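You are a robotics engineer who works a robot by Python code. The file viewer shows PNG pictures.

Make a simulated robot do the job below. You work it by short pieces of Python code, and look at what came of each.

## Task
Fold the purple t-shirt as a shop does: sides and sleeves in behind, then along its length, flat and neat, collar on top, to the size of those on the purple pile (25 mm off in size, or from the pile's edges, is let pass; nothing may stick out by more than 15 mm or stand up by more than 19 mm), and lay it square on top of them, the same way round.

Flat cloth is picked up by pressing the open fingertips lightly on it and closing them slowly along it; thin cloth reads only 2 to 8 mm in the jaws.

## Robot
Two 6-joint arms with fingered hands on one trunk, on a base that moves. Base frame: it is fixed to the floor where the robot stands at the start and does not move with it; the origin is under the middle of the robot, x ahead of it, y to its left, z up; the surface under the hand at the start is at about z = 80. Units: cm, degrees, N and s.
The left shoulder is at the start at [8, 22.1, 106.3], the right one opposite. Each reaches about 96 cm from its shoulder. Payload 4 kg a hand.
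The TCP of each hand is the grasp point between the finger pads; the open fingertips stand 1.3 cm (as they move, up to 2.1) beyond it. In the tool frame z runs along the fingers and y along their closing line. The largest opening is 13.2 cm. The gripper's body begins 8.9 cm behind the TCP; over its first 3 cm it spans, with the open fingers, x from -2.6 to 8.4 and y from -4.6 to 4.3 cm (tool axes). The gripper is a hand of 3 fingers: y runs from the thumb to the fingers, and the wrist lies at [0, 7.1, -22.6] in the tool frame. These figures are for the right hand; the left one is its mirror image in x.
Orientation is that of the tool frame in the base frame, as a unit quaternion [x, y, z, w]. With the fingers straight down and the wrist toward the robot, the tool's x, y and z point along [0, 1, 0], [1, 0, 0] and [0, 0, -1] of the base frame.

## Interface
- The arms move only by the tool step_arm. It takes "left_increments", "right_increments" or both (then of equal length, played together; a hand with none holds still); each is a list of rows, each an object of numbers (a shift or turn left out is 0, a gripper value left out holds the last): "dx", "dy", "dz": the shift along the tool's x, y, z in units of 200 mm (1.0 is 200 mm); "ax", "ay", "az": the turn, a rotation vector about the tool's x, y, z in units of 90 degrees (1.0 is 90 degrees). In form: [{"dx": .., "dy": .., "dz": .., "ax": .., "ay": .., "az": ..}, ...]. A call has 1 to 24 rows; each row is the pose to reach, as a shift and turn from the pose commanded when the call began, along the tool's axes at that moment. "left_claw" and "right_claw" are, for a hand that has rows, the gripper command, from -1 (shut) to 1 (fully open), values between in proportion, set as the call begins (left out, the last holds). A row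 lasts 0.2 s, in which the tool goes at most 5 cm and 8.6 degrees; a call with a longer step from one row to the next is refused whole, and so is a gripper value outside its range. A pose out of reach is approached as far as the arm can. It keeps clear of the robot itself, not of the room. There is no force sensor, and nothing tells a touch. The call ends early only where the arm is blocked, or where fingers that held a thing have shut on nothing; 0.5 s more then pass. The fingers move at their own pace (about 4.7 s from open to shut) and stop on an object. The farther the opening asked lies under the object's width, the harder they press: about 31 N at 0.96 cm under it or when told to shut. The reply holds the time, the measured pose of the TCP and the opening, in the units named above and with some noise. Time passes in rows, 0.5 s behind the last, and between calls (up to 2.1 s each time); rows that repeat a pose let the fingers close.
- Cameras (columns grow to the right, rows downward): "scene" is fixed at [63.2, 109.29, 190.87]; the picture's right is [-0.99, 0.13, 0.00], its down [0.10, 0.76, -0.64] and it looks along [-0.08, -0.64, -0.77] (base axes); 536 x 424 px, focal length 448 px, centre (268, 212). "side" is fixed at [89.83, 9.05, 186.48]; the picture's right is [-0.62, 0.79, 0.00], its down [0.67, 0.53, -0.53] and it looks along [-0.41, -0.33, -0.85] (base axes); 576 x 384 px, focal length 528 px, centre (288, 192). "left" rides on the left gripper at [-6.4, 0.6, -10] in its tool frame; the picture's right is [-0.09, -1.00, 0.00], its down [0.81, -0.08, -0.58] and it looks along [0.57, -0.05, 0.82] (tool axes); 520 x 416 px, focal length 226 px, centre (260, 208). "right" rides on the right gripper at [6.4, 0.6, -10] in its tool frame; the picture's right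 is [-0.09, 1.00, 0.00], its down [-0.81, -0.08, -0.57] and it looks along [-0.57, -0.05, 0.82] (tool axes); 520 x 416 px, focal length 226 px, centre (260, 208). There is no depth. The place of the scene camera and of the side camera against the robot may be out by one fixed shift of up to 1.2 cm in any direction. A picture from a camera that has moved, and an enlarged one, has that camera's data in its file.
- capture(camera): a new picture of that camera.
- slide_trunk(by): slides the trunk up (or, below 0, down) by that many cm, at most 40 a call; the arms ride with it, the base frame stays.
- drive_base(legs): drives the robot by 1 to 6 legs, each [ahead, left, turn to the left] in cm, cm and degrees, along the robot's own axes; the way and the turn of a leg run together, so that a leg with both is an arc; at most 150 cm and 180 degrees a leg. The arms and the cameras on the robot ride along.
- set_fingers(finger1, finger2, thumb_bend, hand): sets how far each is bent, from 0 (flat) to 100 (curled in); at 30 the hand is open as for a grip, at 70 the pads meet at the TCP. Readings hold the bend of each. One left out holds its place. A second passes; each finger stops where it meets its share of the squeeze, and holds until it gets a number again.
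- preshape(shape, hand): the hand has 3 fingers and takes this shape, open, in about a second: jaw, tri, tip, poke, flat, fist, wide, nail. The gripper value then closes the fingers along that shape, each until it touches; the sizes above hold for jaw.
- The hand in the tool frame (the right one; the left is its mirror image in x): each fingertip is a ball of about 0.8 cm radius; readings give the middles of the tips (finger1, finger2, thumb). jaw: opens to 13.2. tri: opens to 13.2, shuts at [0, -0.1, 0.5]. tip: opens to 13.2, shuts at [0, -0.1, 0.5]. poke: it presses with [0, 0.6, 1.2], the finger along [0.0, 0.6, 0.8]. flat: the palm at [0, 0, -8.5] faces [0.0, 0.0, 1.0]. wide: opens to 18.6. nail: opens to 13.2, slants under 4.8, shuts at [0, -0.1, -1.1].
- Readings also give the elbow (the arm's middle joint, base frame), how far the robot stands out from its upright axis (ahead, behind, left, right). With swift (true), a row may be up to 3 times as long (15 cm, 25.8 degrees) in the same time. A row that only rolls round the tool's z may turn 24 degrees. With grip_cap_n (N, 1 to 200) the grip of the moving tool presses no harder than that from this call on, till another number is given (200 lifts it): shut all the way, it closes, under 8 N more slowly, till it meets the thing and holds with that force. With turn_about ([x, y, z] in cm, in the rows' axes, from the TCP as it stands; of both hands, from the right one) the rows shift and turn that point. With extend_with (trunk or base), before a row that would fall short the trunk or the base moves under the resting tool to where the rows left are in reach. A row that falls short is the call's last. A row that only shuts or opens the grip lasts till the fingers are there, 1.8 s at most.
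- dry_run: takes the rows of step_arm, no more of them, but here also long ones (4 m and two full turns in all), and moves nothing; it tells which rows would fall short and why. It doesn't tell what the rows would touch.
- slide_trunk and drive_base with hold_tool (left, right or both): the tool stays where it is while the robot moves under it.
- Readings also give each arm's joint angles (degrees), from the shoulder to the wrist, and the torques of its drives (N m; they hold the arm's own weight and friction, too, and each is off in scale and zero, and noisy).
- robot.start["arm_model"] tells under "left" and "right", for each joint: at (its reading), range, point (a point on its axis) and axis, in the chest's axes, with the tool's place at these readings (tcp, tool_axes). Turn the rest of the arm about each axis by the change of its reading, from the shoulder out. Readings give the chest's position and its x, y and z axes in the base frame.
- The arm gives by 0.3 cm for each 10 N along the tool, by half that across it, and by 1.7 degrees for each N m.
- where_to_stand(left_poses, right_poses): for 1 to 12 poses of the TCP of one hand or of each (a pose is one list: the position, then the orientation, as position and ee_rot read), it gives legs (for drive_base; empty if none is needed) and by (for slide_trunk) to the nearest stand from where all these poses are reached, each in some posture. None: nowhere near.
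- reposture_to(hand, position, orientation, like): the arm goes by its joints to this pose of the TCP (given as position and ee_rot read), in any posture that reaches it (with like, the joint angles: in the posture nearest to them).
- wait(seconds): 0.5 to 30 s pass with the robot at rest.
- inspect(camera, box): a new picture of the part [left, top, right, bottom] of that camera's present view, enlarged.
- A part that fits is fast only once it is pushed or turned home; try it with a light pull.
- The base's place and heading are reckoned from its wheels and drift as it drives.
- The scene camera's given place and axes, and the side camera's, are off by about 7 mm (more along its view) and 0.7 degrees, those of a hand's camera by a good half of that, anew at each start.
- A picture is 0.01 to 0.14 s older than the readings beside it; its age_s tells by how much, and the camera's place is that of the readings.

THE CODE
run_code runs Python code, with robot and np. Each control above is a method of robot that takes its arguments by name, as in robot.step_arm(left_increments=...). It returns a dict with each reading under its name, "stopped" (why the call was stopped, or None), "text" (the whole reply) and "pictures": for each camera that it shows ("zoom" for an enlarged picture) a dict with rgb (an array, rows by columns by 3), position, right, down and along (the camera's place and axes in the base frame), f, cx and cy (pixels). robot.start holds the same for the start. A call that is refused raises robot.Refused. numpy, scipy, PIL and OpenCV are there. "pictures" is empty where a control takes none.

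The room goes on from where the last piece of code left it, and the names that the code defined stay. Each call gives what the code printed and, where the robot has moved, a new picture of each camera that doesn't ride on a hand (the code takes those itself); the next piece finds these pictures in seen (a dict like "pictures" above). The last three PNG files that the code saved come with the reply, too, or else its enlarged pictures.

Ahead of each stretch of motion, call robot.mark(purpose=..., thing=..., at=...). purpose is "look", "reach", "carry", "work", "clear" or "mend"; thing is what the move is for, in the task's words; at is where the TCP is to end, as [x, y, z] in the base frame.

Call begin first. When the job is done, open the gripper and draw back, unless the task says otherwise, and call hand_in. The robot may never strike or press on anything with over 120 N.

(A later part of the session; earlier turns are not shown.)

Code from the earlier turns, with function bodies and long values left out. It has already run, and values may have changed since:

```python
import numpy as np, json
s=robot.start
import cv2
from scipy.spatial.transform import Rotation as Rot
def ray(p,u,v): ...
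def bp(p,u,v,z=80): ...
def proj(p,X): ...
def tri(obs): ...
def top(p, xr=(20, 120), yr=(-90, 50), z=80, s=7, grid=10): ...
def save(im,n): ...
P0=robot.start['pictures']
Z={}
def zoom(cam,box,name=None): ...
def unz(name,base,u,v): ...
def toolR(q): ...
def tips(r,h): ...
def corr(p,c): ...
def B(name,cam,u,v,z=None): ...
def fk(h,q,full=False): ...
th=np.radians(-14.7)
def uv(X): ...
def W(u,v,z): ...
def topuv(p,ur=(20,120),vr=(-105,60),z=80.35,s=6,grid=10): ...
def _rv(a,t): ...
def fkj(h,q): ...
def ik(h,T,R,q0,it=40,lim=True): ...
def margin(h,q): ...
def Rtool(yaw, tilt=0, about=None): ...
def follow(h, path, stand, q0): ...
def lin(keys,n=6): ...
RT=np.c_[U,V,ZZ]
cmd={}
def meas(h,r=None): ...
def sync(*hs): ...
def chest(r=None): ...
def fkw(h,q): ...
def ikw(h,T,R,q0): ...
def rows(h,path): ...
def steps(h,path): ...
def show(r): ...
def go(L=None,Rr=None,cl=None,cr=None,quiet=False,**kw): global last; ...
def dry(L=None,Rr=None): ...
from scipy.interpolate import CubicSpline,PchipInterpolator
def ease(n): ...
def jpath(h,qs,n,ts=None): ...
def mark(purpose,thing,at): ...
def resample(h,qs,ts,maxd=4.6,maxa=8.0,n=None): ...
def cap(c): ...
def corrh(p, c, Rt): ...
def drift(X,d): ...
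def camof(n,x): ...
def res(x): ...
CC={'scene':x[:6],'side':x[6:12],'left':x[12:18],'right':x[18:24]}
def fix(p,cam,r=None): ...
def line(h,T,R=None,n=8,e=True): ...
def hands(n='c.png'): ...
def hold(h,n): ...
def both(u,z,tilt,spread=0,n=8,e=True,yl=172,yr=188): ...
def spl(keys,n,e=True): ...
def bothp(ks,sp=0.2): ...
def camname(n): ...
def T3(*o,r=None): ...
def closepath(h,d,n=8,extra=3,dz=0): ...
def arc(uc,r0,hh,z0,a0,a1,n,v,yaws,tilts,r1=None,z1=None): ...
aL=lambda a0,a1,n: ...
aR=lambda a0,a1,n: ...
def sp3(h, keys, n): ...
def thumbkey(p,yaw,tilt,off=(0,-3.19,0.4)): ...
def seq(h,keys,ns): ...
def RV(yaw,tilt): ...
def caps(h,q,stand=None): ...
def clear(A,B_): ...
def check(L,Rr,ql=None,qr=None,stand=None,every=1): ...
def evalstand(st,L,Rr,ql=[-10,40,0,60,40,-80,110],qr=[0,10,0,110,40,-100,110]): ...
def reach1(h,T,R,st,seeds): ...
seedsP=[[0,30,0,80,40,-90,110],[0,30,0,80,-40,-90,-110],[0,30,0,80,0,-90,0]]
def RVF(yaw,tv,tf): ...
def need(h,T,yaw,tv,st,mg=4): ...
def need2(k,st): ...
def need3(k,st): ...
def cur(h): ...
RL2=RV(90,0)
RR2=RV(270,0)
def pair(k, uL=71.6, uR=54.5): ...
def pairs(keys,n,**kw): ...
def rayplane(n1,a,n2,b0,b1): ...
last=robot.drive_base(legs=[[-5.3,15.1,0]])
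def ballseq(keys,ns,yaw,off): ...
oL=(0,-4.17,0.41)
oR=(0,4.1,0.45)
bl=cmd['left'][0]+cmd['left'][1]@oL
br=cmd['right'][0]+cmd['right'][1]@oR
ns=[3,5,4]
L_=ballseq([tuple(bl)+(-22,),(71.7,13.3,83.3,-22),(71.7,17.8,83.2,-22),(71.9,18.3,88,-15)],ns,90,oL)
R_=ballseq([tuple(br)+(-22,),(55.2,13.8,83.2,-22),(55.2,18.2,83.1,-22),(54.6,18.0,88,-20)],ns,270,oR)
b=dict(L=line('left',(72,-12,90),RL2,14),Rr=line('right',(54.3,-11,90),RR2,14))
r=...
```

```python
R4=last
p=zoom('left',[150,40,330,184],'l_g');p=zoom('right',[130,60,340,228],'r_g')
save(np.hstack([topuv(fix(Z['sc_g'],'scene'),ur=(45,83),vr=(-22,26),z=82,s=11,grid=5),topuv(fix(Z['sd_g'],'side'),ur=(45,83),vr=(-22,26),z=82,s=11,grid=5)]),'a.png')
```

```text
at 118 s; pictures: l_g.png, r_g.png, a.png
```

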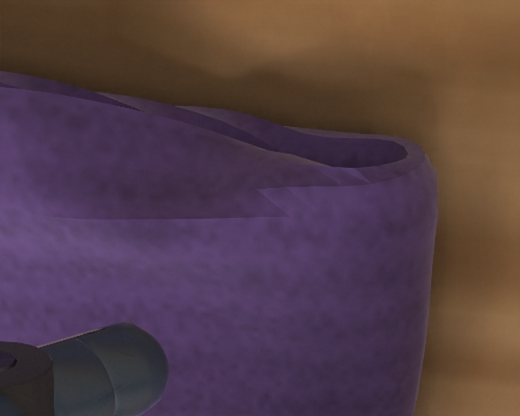

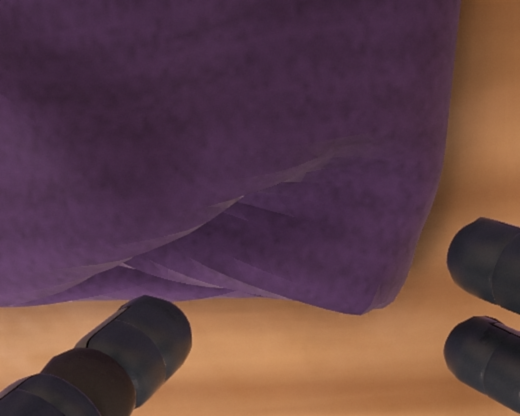

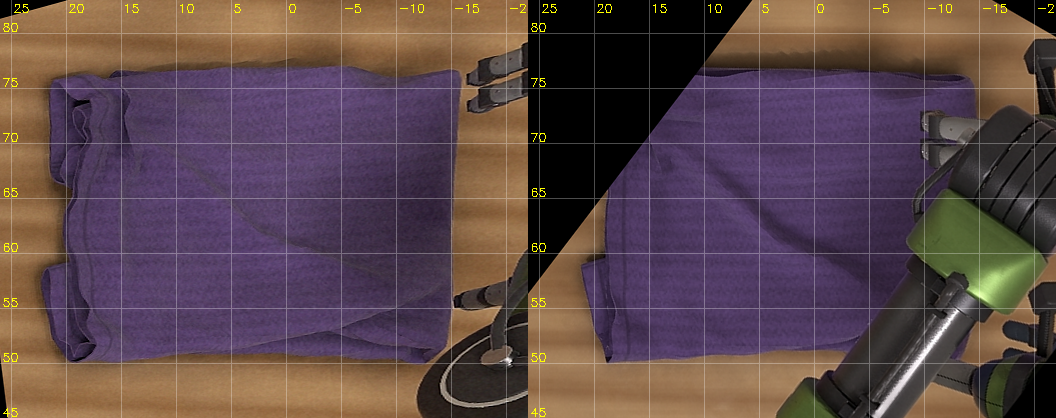

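```python
print('far corner',T3(('sc_g',170,63),('sd_g',73,180),('l_g',425,168)))
print('near corner',T3(('sc_g',450,100),('r_g',375,310)))
for z in(82,82.5):
    print('edge L',[uv(bp(fix(Z['l_g'],'left'),a,b_,z)).round(2) for a,b_ in[(437,205),(429,300),(418,400)]],'edge R',[uv(bp(fix(Z['r_g'],'right'),a,b_,z)).round(2) for a,b_ in[(459,20),(446,160),(420,240),(395,300)]])
pr0=corrh(P0['right'],CC['right'],toolR(s['right_ee_rot']))
print('table end',uv(bp(pr0,232,350,80.1)),uv(bp(pr0,360,358,80.1)),'wall',uv(bp(fix(seen['scene'],'scene'),330,112,0)),uv(bp(fix(seen['scene'],'scene'),530,127,0)))
def need4(k,st,uL=72,uR=54.8):
    a=reach1('left',(uL+k[3],k[0],k[1]),RVF(85,k[2],0),st,seedsP[:1])
    if a is None:return 'L'
    for tf in(0,5,10,15,20,25,30,35):
        b_=reach1('right',(uR+k[3],k[0]+1.4,k[1]),RVF(265,0,tf),st,seedsP[:1])
        if b_ and b_[0]>=3:
            return (tf,float(round(clear(caps('left',a[1],st),caps('right',b_[1],st)),1)),int(a[1][3]),int(b_[1][3]))
print([need4(k,(17.5,3,158,-20.5)) for k in[(-11,121,0,0),(-3,121,0,0)]])
keys=[(-91,120,0,-3.2),(-91,115.5,0,-3.2),(-84,112.5,0,-2.6),(-66,102,5,-1),(-53,86.3,15,0)]
for st in[(17.5,-68,158,-20.5),(13,-68,158,-20.5),(13,-72,158,-20.5),(10,-72,158,-20.5),(13,-70,158,-30)]:
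    print(st,[need4(k,st) for k in keys])
```

```text
far corner (array([ 76.05, -13.74,  83.21]), array([0.12, 0.36, 0.27]))
near corner (array([ 50.32, -12.66,  82.38]), array([0.11, 0.11]))
edge L [array([ 75.08, -14.68]), array([ 72.59, -14.95]), array([ 69.46, -15.21])] edge R [array([ 59.16, -15.26]), array([ 55.41, -15.04]), array([ 52.82, -14.26]), array([ 50.57, -13.37])]
edge L [array([ 75.17, -14.58]), array([ 72.75, -14.85]), array([ 69.71, -15.1 ])] edge R [array([ 59.2 , -15.16]), array([ 55.56, -14.95]), array([ 53.03, -14.19]), array([ 50.84, -13.33])]
table end [  34.04729113 -113.79827143] [  89.31960099 -111.62716243] wall [  27.83133445 -124.63065359] [-101.3711007  -124.68498691]
[(10, 5.6, 105, 131), (0, 2.3, 113, 121)]
(17.5, -68, 158, -20.5) [(20, 8.0, 98, 140), (15, 6.9, 95, 133), (0, 4.0, 100, 121), (0, 4.0, 98, 97), (0, 4.1, 58, 40)]
(13, -68, 158, -20.5) [(20, 8.0, 90, 133), (10, 5.9, 87, 123), (0, 4.0, 92, 114), (0, 4.0, 90, 89), (5, 5.2, 45, 28)]
(13, -72, 158, -20.5) [(15, 6.9, 96, 131), (5, 4.9, 93, 121), (0, 4.0, 97, 113), (0, 2.9, 91, 85), (15, 5.9, 41, 22)]
(10, -72, 158, -20.5) [(15, 6.9, 90, 126), (5, 4.9, 87, 116), (0, 4.0, 91, 108), (0, 3.1, 85, 79), None]
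(13, -70, 158, -30) [(15, 6.9, 102, 124), (5, 4.9, 98, 114), (0, 4.0, 102, 106), (0, 2.5, 96, 80), (20, 5.2, 50, 16)]
at 118 s; pictures: none, as the robot has not moved
```

```python
RL3=RV(90,8);RR3=RV(270,8)
TL=np.array([72.0,-9.6,82.2])-RL3@np.array([0,3.13,0.5]);TR=np.array([54.9,-9.5,82.2])-RR3@np.array([0,-3.2,0.38])
print(TL,TR)
b=dict(L=line('left',TL,RL3,9),Rr=line('right',TR,RR3,9))
r=dry(**b)
if 'every row is in reach' in r['text']:
    r=go(**b,cl=-0.29,cr=-0.29)
    H=hands();p=zoom('left',[150,60,370,236],'a');p=zoom('right',[150,100,370,276],'b')
```

```text
[ 72.         -12.6299525   83.13074584] [ 54.9        -12.61597204  83.02165579]
every row is in reach
left fingertips at the last pose, as now bent (base frame): [[68.5, -27.3, 82.1], [66.2, -26.7, 82.1], [65.5, -34.0, 83.3]]
right fingertips at the last pose, as now bent (base frame): [[50.2, -29.9, 83.1], [47.9, -29.2, 83.1], [50.9, -22.5, 82.2]]
t 120.1 stopped None chest [ 17.5   3.2 147.2] [17.01, -1.14, -35.2]
left [ 72.07 -12.5   83.2 ] err [0.07 0.13 0.07] 0.2 gap 4.63 bend [56.0, 56.0, 56.0] tips [[-1.24, 3.07, 0.5], [1.22, 3.1, 0.53], [0.1, -3.17, 0.37]] 
   q [-10.2, 12.8, 0.0, 72.1, 45.1, -63.7, 107.8] tq [0.32, 13.06, -0.19, 5.96, 0.58, 0.38, 0.01]
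right [ 54.91 -12.5   83.13] err [0.01 0.12 0.11] 0.2 gap 4.6 bend [56.0, 56.0, 56.0] tips [[1.25, 3.09, 0.53], [-1.25, 3.14, 0.54], [-0.02, -3.22, 0.38]] 
   q [-26.5, -0.2, 0.0, 91.3, 31.8, -87.5, 95.5] tq [-0.14, 6.61, -0.2, 5.82, 0.1, -0.04, 0.05]
at 120 s; pictures: scene, side, c.png, a.png, b.png
```

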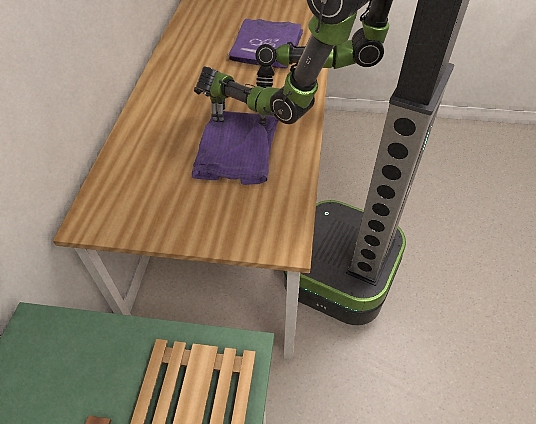

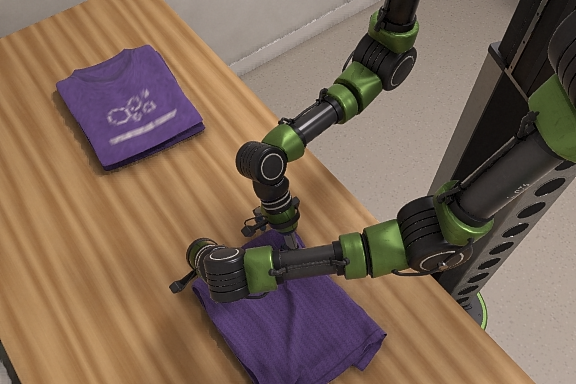

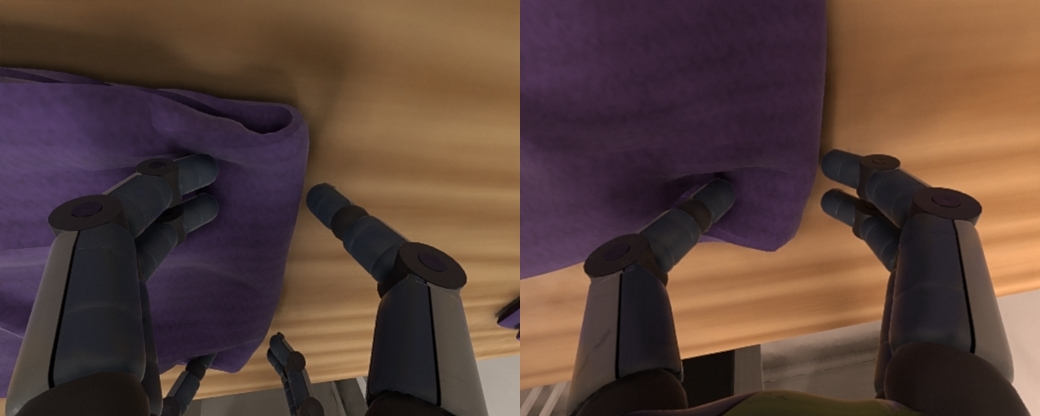

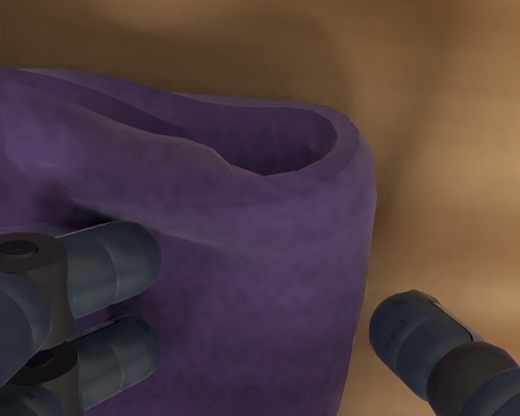

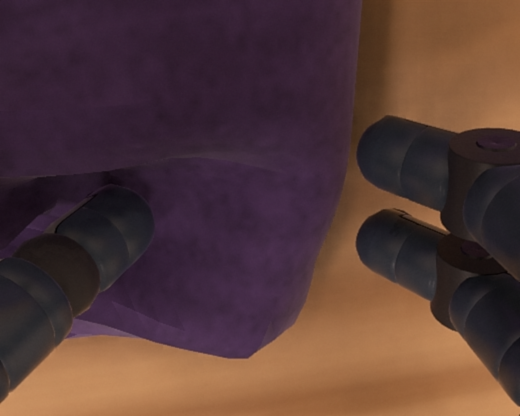

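```python
r=go(L=closepath('left',1.8,7,4,dz=-0.15),Rr=closepath('right',-1.8,7,4,dz=-0.15),cl=-1,cr=-1)
H=hands();p=zoom('left',[150,60,370,236],'a');p=zoom('right',[150,100,370,276],'b')
```

```text
t 122.9 stopped None chest [ 17.5   3.2 147.2] [17.01, -1.14, -35.2]
left [ 71.99 -10.69  83.02] err [-0.01  0.14  0.04] 0.1 gap 0.0 bend [70.0, 71.0, 70.0] tips [[-1.21, 0.72, 0.7], [1.13, 0.59, 0.66], [0.02, -1.01, 0.45]] 
   q [-8.2, 11.3, 0.0, 73.8, 45.6, -65.2, 106.5] tq [0.47, 13.36, 0.45, 5.81, 0.43, 0.42, -0.06]
right [ 54.89 -10.72  82.92] err [-0.01  0.09  0.05] 0.1 gap 0.0 bend [70.0, 69.0, 70.0] tips [[1.18, 0.72, 0.65], [-1.21, 0.92, 0.53], [-0.04, -0.9, 0.48]] 
   q [-29.2, 0.2, 0.0, 90.5, 31.6, -85.8, 97.6] tq [0.36, 6.8, 0.63, 4.88, 0.25, -0.11, 0.1]
at 124 s; pictures: scene, side, c.png, a.png, b.png
```

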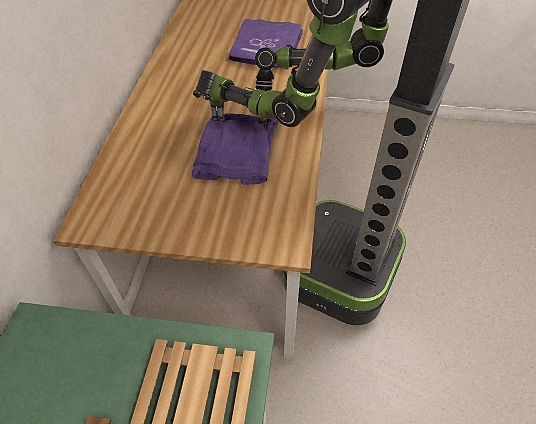

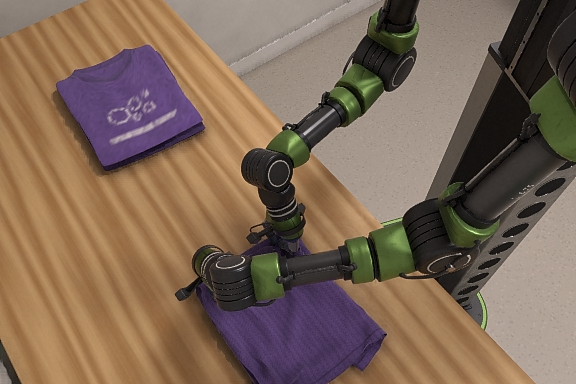

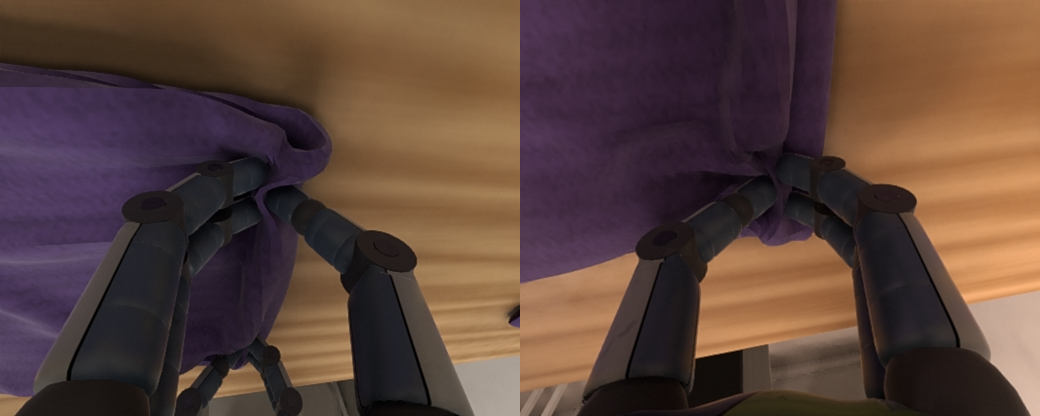

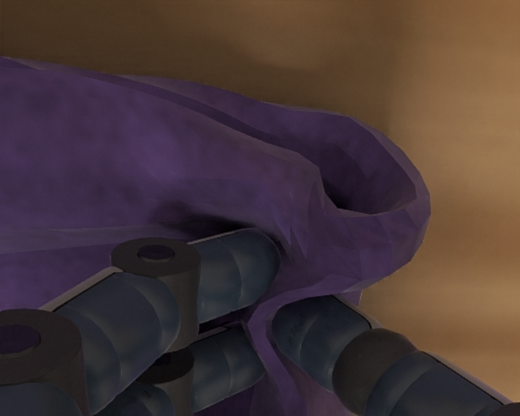

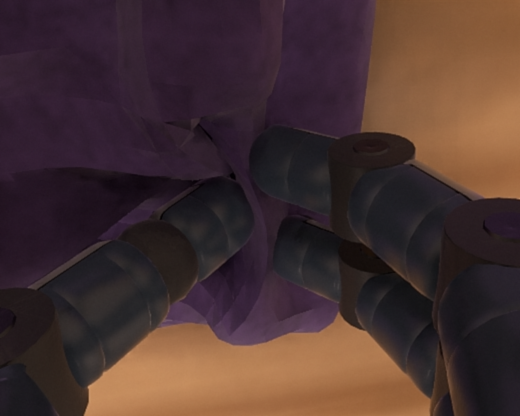

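```python
mark('carry','folded purple t-shirt, onto the pile',(54.8,-51.5,86.5))
def pair2(k,uL=72.0,uR=54.9):
    return (np.array([uL,k[0],k[1]]),RVF(90,k[2],0)),(np.array([uR,k[0],k[1]]),RVF(270,k[3],k[4]))
def pairs2(keys,n,**kw):
    ps=[pair2(k,**kw) for k in spl(keys,n)];return dict(L=[p_[0] for p_ in ps],Rr=[p_[1] for p_ in ps])
b=pairs2([(-10.8,82.9,8,8,0),(-9,95,0,0,0)],10)
r=dry(**b)
if 'every row is in reach' in r['text']:
    r=go(**b)
    H=hands();p=zoom('left',[150,60,370,236],'a');p=zoom('scene',[180,75,300,195],'b')
```

```text
every row is in reach
left fingertips at the last pose, as now bent (base frame): [[68.7, -26.6, 94.4], [66.4, -26.0, 94.4], [67.2, -27.8, 94.6]]
right fingertips at the last pose, as now bent (base frame): [[51.8, -23.5, 94.4], [49.5, -23.1, 94.4], [51.1, -21.7, 94.5]]
t 126.6 stopped None chest [ 17.5   3.2 147.2] [17.01, -1.14, -35.2]
left [72.07 -8.85 95.03] err [0.07 0.15 0.03] 0.3 gap 0.0 bend [71.0, 71.0, 71.0] tips [[-1.21, 0.53, 0.59], [1.13, 0.58, 0.47], [-0.03, -0.85, 0.37]] 
   q [-9.3, 12.2, 0.0, 94.7, 34.2, -85.0, 123.9] tq [0.03, 14.63, -0.3, 6.6, 0.43, 0.35, 0.04]
right [54.88 -8.85 95.05] err [-0.02  0.15  0.05] 0.2 gap 0.0 bend [70.0, 69.0, 70.0] tips [[1.18, 0.72, 0.65], [-1.21, 0.92, 0.53], [-0.04, -0.9, 0.48]] 
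   q [-27.3, 1.1, 0.0, 108.5, 40.4, -100.8, 107.7] tq [0.71, 8.08, -0.4, 4.72, 0.45, -0.06, 0.14]
at 127 s; pictures: scene, side, c.png, a.png, b.png
```

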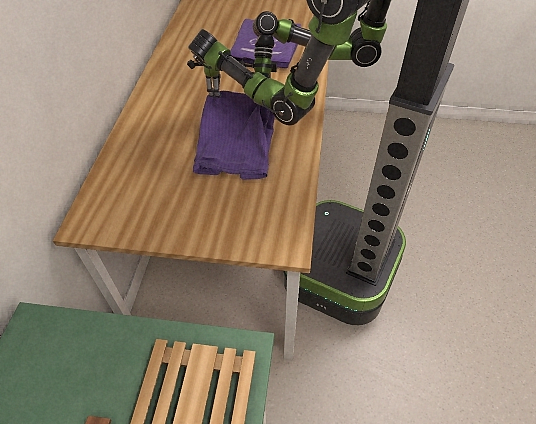

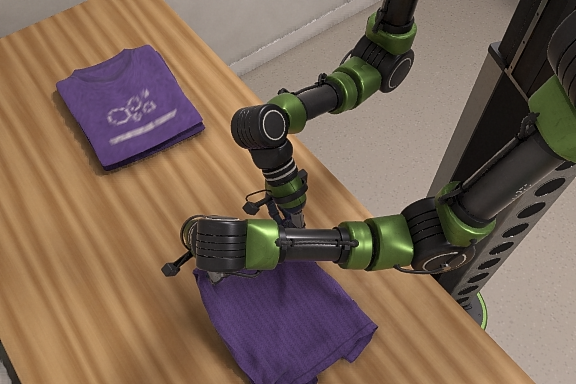

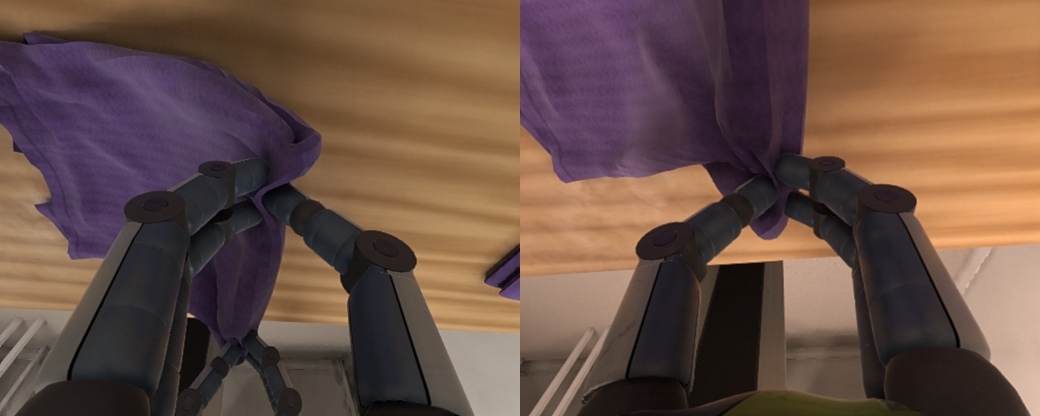

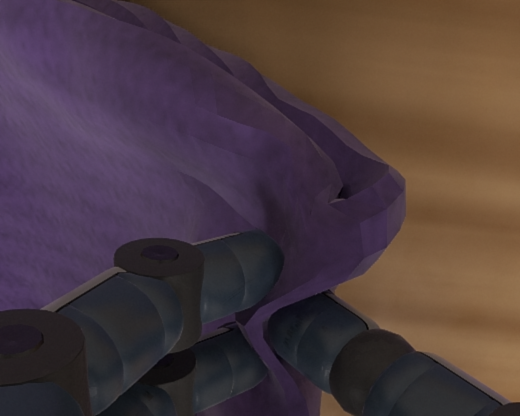

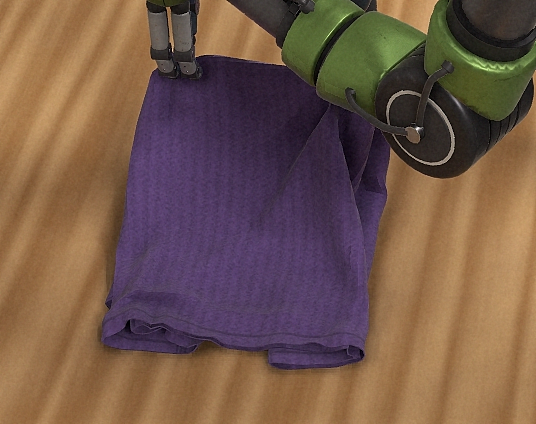

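```python
b=pairs2([(-9,95,0,0,0),(-8,109.5,0,0,8)],11)
r=dry(**b)
if 'every row is in reach' in r['text']:
    r=go(**b,quiet=True)
    last=robot.slide_trunk(by=11);sync();show(last)
    H=hands();p=zoom('scene',[170,10,320,170],'a');p=zoom('side',[130,150,370,384],'b')
```

```text
every row is in reach
left fingertips at the last pose, as now bent (base frame): [[68.9, -25.7, 108.9], [66.6, -25.0, 109.0], [67.4, -26.7, 109.1]]
right fingertips at the last pose, as now bent (base frame): [[52.2, -22.5, 109.1], [49.8, -22.1, 108.8], [51.4, -20.8, 109.0]]
t 132.0 stopped None chest [ 17.6   3.2 158.2] [17.01, -1.14, -35.2]
left [ 72.08  -7.8  120.43] err [0. 0. 0.] 0.0 gap 0.0 bend [71.0, 71.0, 71.0] tips [[-1.21, 0.53, 0.59], [1.2, 0.49, 0.51], [-0.03, -0.85, 0.37]] 
   q [-8.3, 19.6, 0.0, 110.2, 35.6, -104.3, 136.1] tq [-0.67, 14.88, 0.01, 6.01, 0.32, 0.57, 0.05]
right [ 54.98  -7.89 120.43] err [0. 0. 0.] 0.0 gap 0.0 bend [70.0, 69.0, 70.0] tips [[1.18, 0.72, 0.65], [-1.21, 0.92, 0.53], [-0.04, -0.9, 0.48]] 
   q [-29.3, 6.7, 0.0, 128.3, 42.4, -113.0, 120.7] tq [-0.01, 8.05, 0.15, 4.7, 0.4, 0.25, 0.09]
at 133 s; pictures: scene, side, c.png, a.png, b.png
```

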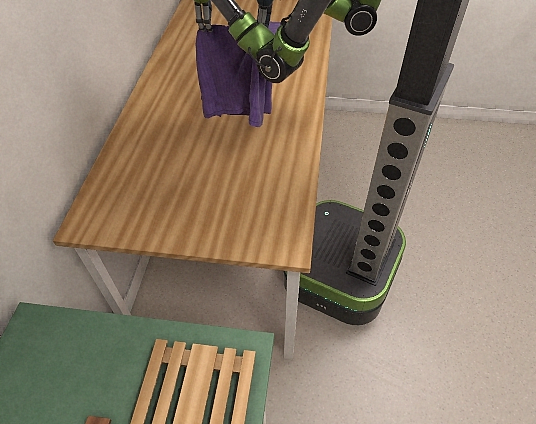

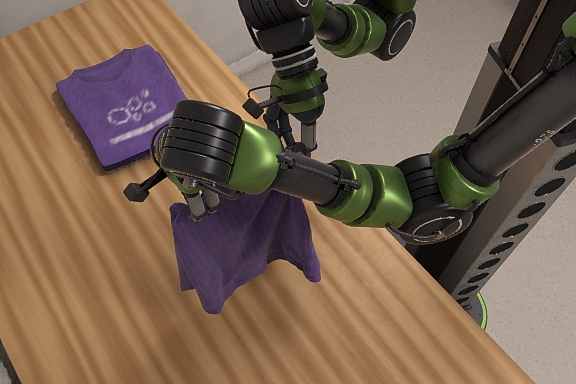

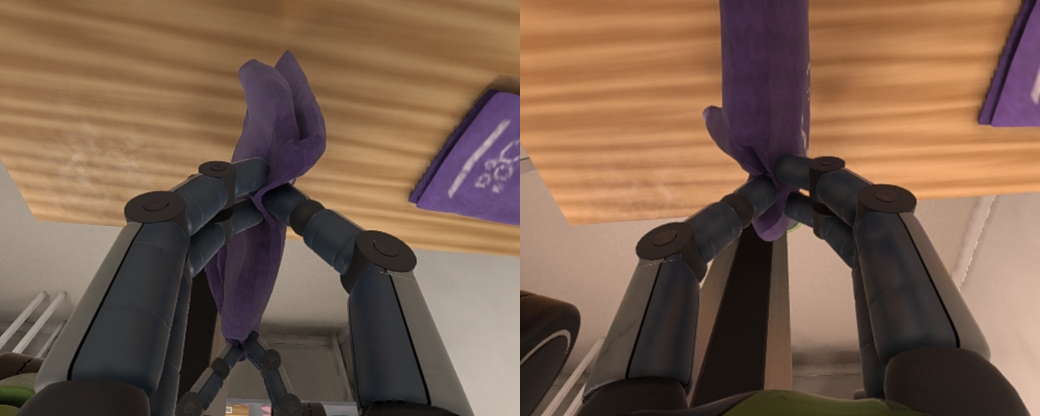

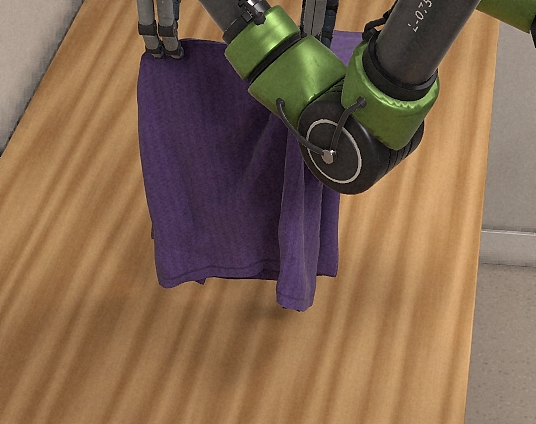

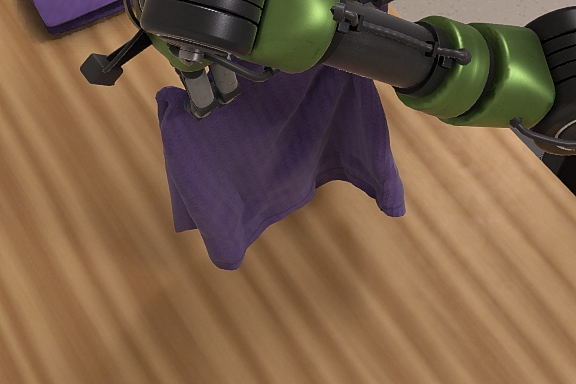

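```python
p=zoom('scene',[190,70,290,140],'sc_k');p=zoom('side',[190,200,340,330],'sd_k');p=zoom('left',[180,30,360,200],'l_k')
```

```text
at 133 s; pictures: sc_k.png, sd_k.png, l_k.png
```

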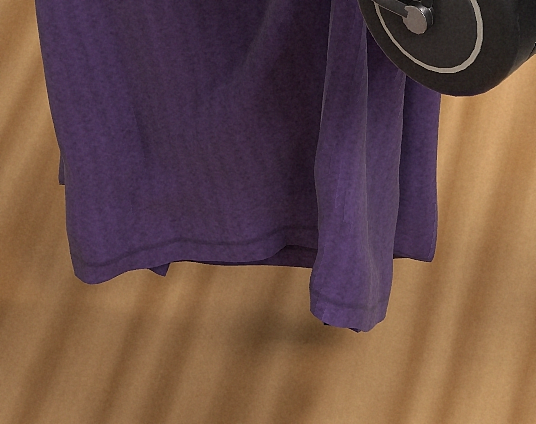

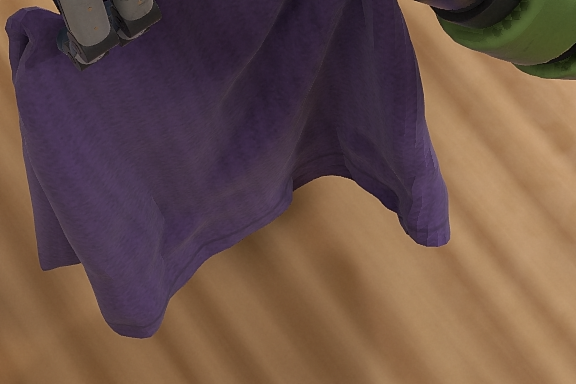

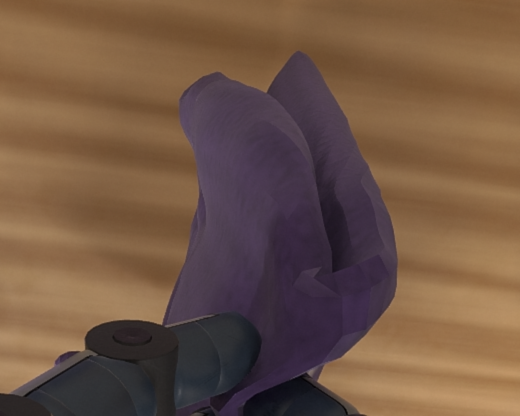

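```python
p=zoom('right',[160,80,340,260],'r_k');p=zoom('left',[170,190,330,380],'l_k2');p=zoom('scene',[190,0,290,80],'sc_k2')
```

```text
at 133 s; pictures: r_k.png, l_k2.png, sc_k2.png
```

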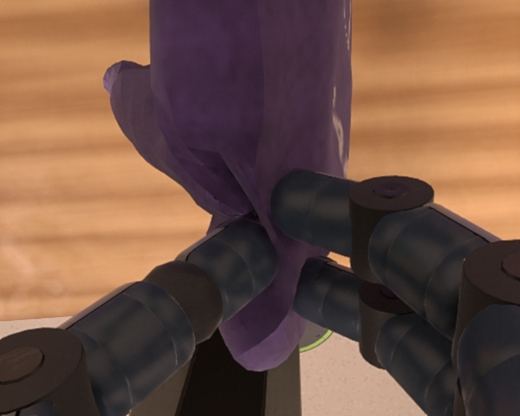

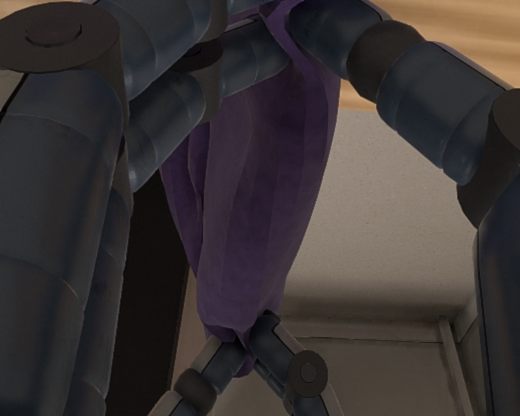

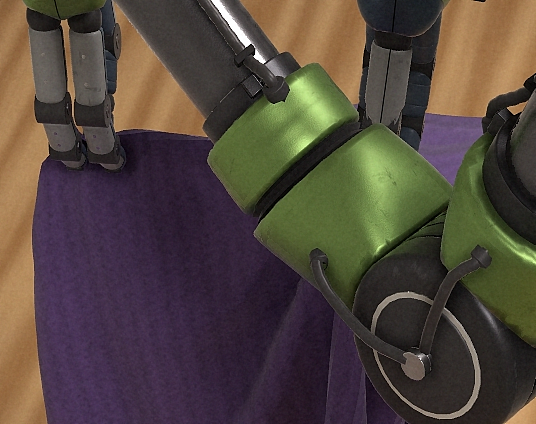

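```python
print('far shoulder',T3(('sc_k',60,184),('sd_k',41,269),('l_k',299,52)))
print('far hem',T3(('sc_k',88,283),('sd_k',135,337),('l_k',205,75)))
print('near hem',T3(('sc_k',345,328),('sd_k',432,245),('r_k',112,68)))
print('notch',T3(('sc_k',290,246),('sd_k',332,175)))
print('mid',T3(('sc_k',225,262),('sd_k',265,222)))
def atv(n,a,v):
    o,d=ray(fix(Z[n],camname(n)),*a);o=RT.T@o;d=RT.T@d;return (o+d*(v-o[1])/d[1]).round(1)
for v_ in(-7,-9):print('near shoulder',atv('sc_k',(434,261),v_),'neck',atv('sc_k',(250,266),v_),'tip',atv('sc_k',(163,277),v_),'tip2',atv('sc_k',(395,258),v_))
```

```text
far shoulder (array([ 78.81, -10.95,  89.88]), array([0.01, 0.08, 0.08]))
far hem (array([76.34, -5.09, 85.92]), array([0.4 , 0.55, 0.71]))
near hem (array([57.49,  4.  , 91.68]), array([1.04, 0.16, 0.92]))
notch (array([60.66, -3.27, 92.67]), array([0.62, 0.62]))
mid (array([65.49, -4.31, 89.98]), array([0.51, 0.51]))
near shoulder [52.1 -7.  88.9] neck [64.9 -7.  87.2] tip [71.1 -7.  85.7] tip2 [54.8 -7.  88.9]
near shoulder [52.4 -9.  87.3] neck [65.4 -9.  85.6] tip [71.7 -9.  84. ] tip2 [55.1 -9.  87.3]
at 133 s; pictures: none, as the robot has not moved
```

```python
def leg(du,dv):
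    hd=np.radians(last['robot x, y, heading'][2])-th
    return [float(du*np.cos(hd)+dv*np.sin(hd)),float(-du*np.sin(hd)+dv*np.cos(hd)),0]
print(leg(-7.1,-81.2))
last=robot.drive_base(legs=[leg(-7.1,-81.2)]);sync();show(last)
H=hands();p=zoom('scene',[200,0,330,103],'a');p=zoom('side',[20,0,260,190],'b')
```

```text
[21.786466814605145, -78.5442541739121, 0]
t 137.6 stopped None chest [ 10.  -78.9 158.2] [-10.63, -78.56, -35.2]
left [ 64.44 -89.76 120.47] err [0. 0. 0.] 0.0 gap 0.0 bend [71.0, 71.0, 71.0] tips [[-1.21, 0.53, 0.59], [1.2, 0.49, 0.51], [-0.03, -0.85, 0.37]] 
   q [-8.3, 19.5, 0.0, 110.4, 35.5, -104.4, 136.0] tq [0.81, 15.47, 0.34, 5.68, 0.37, 0.42, 0.09]
right [ 47.28 -89.79 120.52] err [0. 0. 0.] 0.0 gap 0.0 bend [70.0, 69.0, 70.0] tips [[1.18, 0.72, 0.65], [-1.21, 0.92, 0.53], [-0.04, -0.9, 0.48]] 
   q [-29.6, 6.7, 0.0, 128.5, 42.1, -113.1, 121.0] tq [0.06, 9.17, 0.38, 4.09, 0.27, 0.36, 0.14]
at 139 s; pictures: scene, side, c.png, a.png, b.png
```

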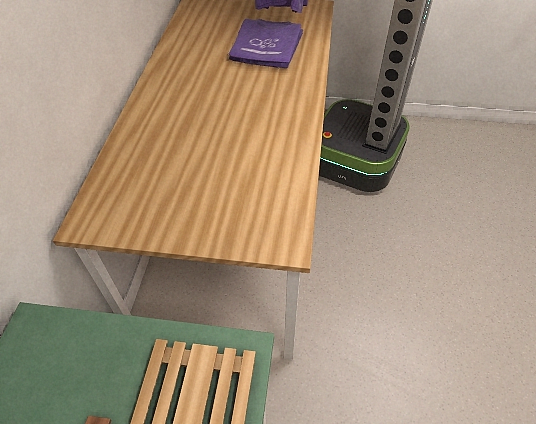

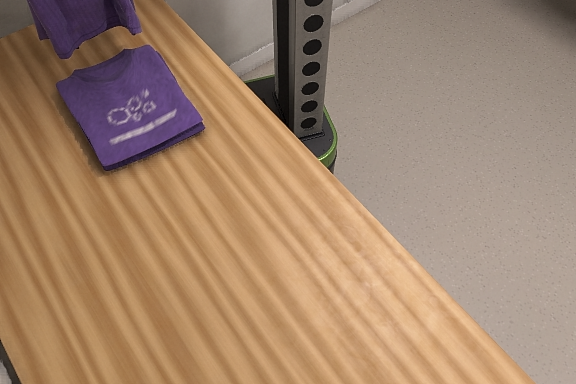

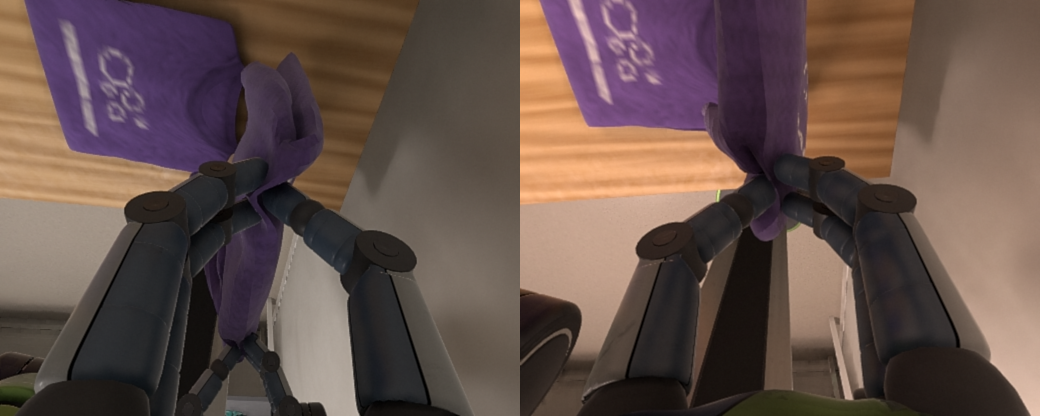

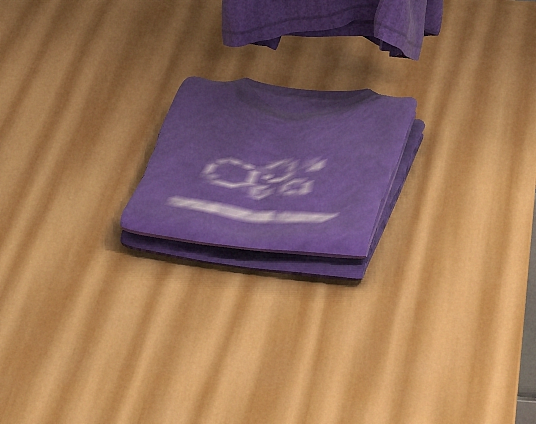

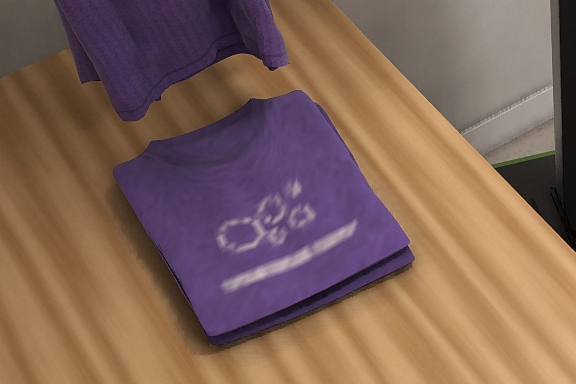

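```python
Z['sc_m']=Z['a'];Z['sd_m']=Z['b']
p=zoom('left',[10,0,270,208],'l_m');p=zoom('right',[0,0,220,176],'r_m')
def overlay(p,im,pts,col=(0,255,0)):
    im=im.copy();q=proj(p,np.array([RT@np.array(a) for a in pts]))
    for a in q:cv2.circle(im,(int(a[0]),int(a[1])),3,col,1)
    return im
PILE=[(76.63,-52.19,83.26),(50.06,-49.84,82.97),(47.61,-80.82,84.06),(53.44,-84.56,83.0),(68.14,-85.91,82.73),(74.35,-83.22,83.76)]
save(np.hstack([overlay(fix(Z['l_m'],'left'),Z['l_m']['rgb'],PILE),overlay(fix(Z['r_m'],'right'),Z['r_m']['rgb'],PILE)]),'a.png')
save(np.hstack([topuv(fix(H['left'],'left'),ur=(40,82),vr=(-100,-42),z=83.4,s=9,grid=5),topuv(fix(H['right'],'right'),ur=(40,82),vr=(-100,-42),z=83.4,s=9,grid=5)]),'b.png')
print('flange',T3(('sc_m',412,57),('sd_m',280,68)),'far hem',T3(('sc_m',232,45),('sd_m',130,121)))
```

```text
flange (array([ 48.66, -83.3 ,  87.37]), array([0.49, 0.49])) far hem (array([ 69.53, -86.55,  86.52]), array([0.17, 0.17]))
at 141 s; pictures: r_m.png, a.png, b.png
```

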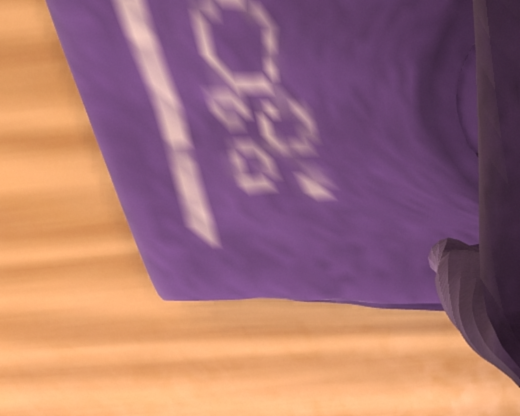

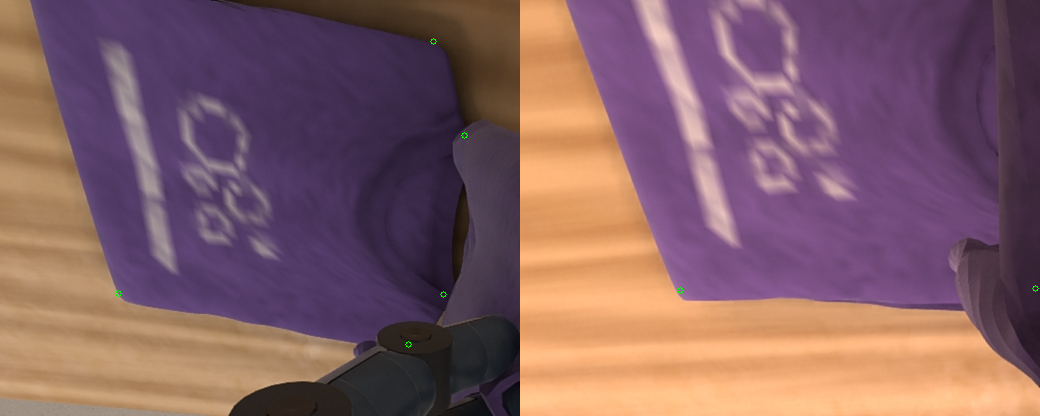

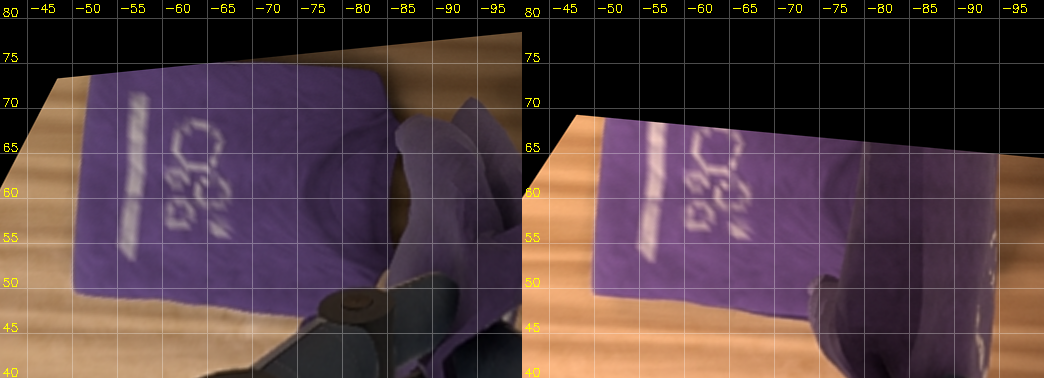

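```python
p=zoom('scene',[248,0,312,30],'sc_n');p=zoom('side',[30,0,150,70],'sd_n');p=zoom('left',[210,30,340,134],'l_n')
```

```text
at 141 s; pictures: sc_n.png, sd_n.png, l_n.png
```

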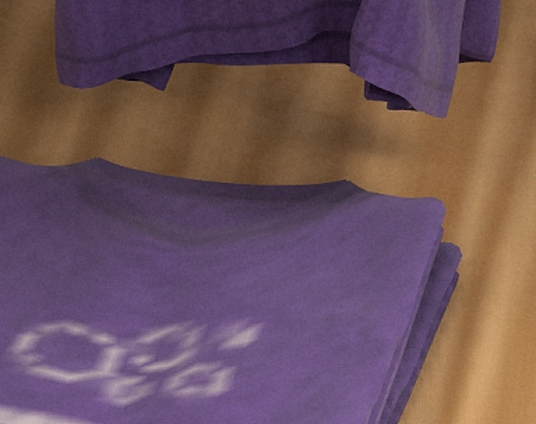

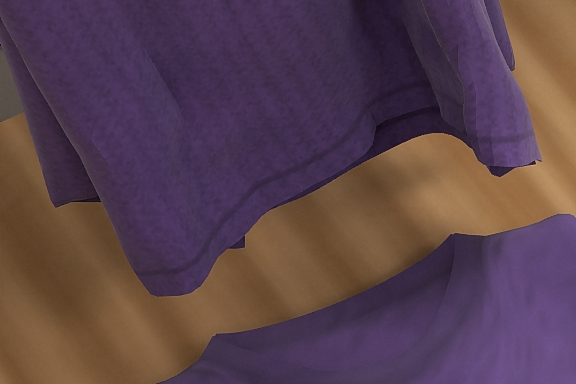

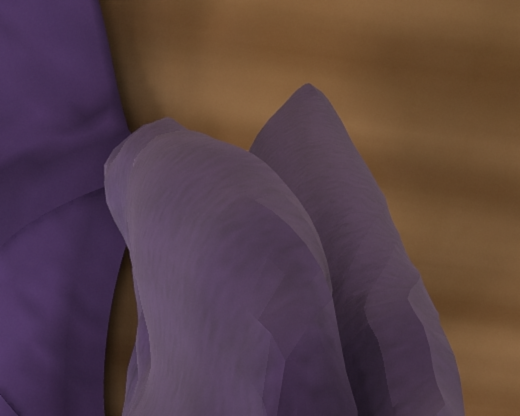

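```python
print('far flap spike',T3(('sc_n',163,91),('sd_n',245,247)))
print('near flap spike',T3(('sc_n',388,109),('sd_n',498,177)),T3(('sc_n',366,99),('sd_n',490,172)))
print('flange tip',T3(('sc_n',445,117),('sd_n',541,160)))
print('near shoulder',T3(('sc_n',492,61),('sd_n',514,70)))
print('far shoulder',T3(('l_n',308,84),('sd_n',54,207)))
print('far hem',T3(('sc_n',60,82),('sd_n',152,293)),T3(('sc_n',80,89),('sd_n',190,293)))
print('hem mid',T3(('sc_n',296,48),('sd_n',375,140)),T3(('sc_n',175,64),('sd_n',268,213)))
print('pile tips',T3(('sc_n',99,158),('sd_n',215,334)),T3(('sc_n',346,180),('sd_n',453,234)))
```

```text
far flap spike (array([ 64.36, -87.27,  86.3 ]), array([0.06, 0.06]))
near flap spike (array([ 51.03, -80.93,  88.99]), array([0.31, 0.31])) (array([ 51.95, -79.57,  90.43]), array([0.01, 0.01]))
flange tip (array([ 47.99, -81.82,  88.13]), array([0.45, 0.45]))
near shoulder (array([ 45.74, -89.23,  88.02]), array([0.16, 0.16]))
far shoulder (array([ 71.67, -92.92,  89.23]), array([0.35, 0.35]))
far hem (array([ 70.17, -86.23,  87.03]), array([0.06, 0.06])) (array([ 68.64, -84.06,  87.8 ]), array([0.04, 0.04]))
hem mid (array([ 56.19, -84.91,  90.73]), array([0.35, 0.35])) (array([ 63.09, -84.98,  89.34]), array([0.28, 0.28]))
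pile tips (array([ 68.03, -86.22,  82.63]), array([0.08, 0.08])) (array([ 53.49, -85.1 ,  82.74]), array([0.08, 0.08]))
at 141 s; pictures: none, as the robot has not moved
```

```python
HS=np.linalg.norm(cmd['left'][0]-cmd['right'][0])/2;print(HS)
def pair3(k):
    # k: (u,v,z,psi,tvL,tvR,tfR)
    Rz=Rot.from_euler('z',k[3],degrees=True).as_matrix();d=Rz@np.array([HS,0,0]);M=np.array(k[:3])
    return (M+d,Rz@RVF(90,k[4],0)),(M-d,Rz@RVF(270,k[5],k[6]))
def pairs3(keys,ns):
    k=np.array(keys,float);ts=np.r_[0,np.cumsum(ns)];f=PchipInterpolator(ts,k);ps=[pair3(f(t)) for t in range(1,ts[-1]+1)]
    return dict(L=[p_[0] for p_ in ps],Rr=[p_[1] for p_ in ps])
M0=(cmd['left'][0]+cmd['right'][0])/2
b=pairs3([tuple(M0)+(0,0,0,8),(54.8,-95,119.3,-4,0,0,13),(54,-97.7,116.6,-7,0,0,10),(54.1,-96.5,115.3,-7,0,0,7),(54.8,-90.5,112.0,-7,0,0,0)],[6,6,3,9])
check(b['L'],b['Rr'],every=3);r=dry(**b)
```

```text
8.576492581469417
[ 64.2 -90.9 120.4] [ -10.   20.  109.   35. -104.  136.] 0.0 [ -28.    5.  129.   42. -112.  119.] 0.0 clr 5.7 elb [ 39. -69. 124.] [  17. -101.  121.]
[ 63.7 -94.  119.8] [ -13.   22.  105.   34. -101.  136.] 0.0 [ -25.    2.  132.   41. -111.  116.] 0.0 clr 6.3 elb [ 39. -71. 125.] [  14. -102.  121.]
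[ 63.2 -96.3 119. ] [-15.  22. 103.  34. -99. 135.] 0.0 [ -22.   -1.  133.   41. -109.  114.] 0.0 clr 6.4 elb [ 39. -71. 125.] [  13. -102.  121.]
[ 62.7 -98.2 117.6] [-17.  23.  99.  34. -97. 133.] 0.0 [ -20.   -2.  132.   41. -109.  113.] 0.0 clr 6.1 elb [ 39. -72. 125.] [  12. -102.  120.]
[ 62.5 -98.5 116.2] [-18.  22.  98.  34. -95. 132.] 0.0 [ -19.   -2.  130.   41. -109.  113.] 0.0 clr 5.6 elb [ 39. -72. 125.] [  12. -102.  120.]
[ 62.7 -97.  114.9] [-16.  20.  99.  34. -95. 130.] 0.0 [ -22.   -1.  127.   41. -108.  115.] 0.0 clr 5.0 elb [ 38. -71. 124.] [  12. -102.  121.]
[ 62.8 -95.3 113.7] [-15.  18.  99.  35. -95. 128.] 0.0 [ -24.   -0.  124.   40. -106.  117.] 0.0 clr 4.5 elb [ 37. -70. 124.] [  13. -102.  121.]
[ 63.1 -93.2 112.7] [-12.  16. 100.  36. -95. 126.] 0.0 [ -27.    1.  120.   40. -105.  120.] 0.0 clr 4.1 elb [ 37. -69. 123.] [  14. -102.  121.]
[ 63.3 -91.5 112. ] [-10.  15. 101.  36. -96. 124.] 0.0 [ -30.    2.  118.   39. -103.  121.] 0.0 clr 3.9 elb [ 36. -68. 123.] [  14. -101.  121.]
every row is in reach
left fingertips at the last pose, as now bent (base frame): [[39.4, -104.4, 111.4], [37.1, -103.5, 111.5], [37.7, -105.3, 111.6]]
right fingertips at the last pose, as now bent (base frame): [[23.0, -99.2, 111.4], [20.7, -98.5, 111.4], [22.5, -97.3, 111.5]]
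at 141 s; pictures: scene, side
```

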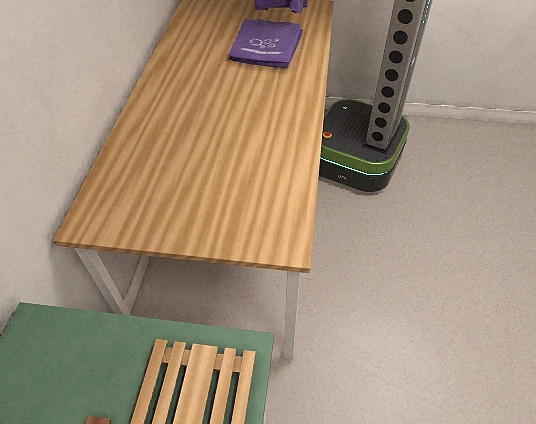

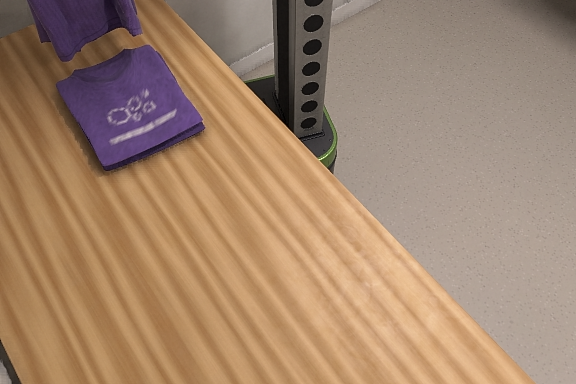

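```python
r=go(**b)
H=hands();p=zoom('scene',[225,0,325,79],'a');p=zoom('side',[20,0,200,120],'b')
```

```text
t 147.0 stopped None chest [ 10.  -78.5 158.2] [-10.61, -78.51, -35.2]
left [ 63.33 -91.31 112.  ] err [0.02 0.24 0.  ] 0.4 gap 0.0 bend [71.0, 71.0, 71.0] tips [[-1.21, 0.53, 0.59], [1.2, 0.49, 0.51], [-0.03, -0.85, 0.37]] 
   q [-10.4, 14.8, 0.0, 101.5, 36.5, -95.8, 124.5] tq [-0.35, 13.51, -0.16, 7.37, 0.33, 0.41, 0.03]
right [ 46.28 -89.24 112.  ] err [-0.01  0.22  0.  ] 0.3 gap 0.0 bend [70.0, 70.0, 70.0] tips [[1.18, 0.72, 0.65], [-1.24, 0.77, 0.54], [0.06, -0.76, 0.38]] 
   q [-29.7, 1.5, 0.0, 118.6, 39.4, -103.3, 121.0] tq [0.52, 7.08, 0.3, 5.28, 0.38, 0.12, 0.19]
at 148 s; pictures: scene, side, c.png, a.png, b.png
```

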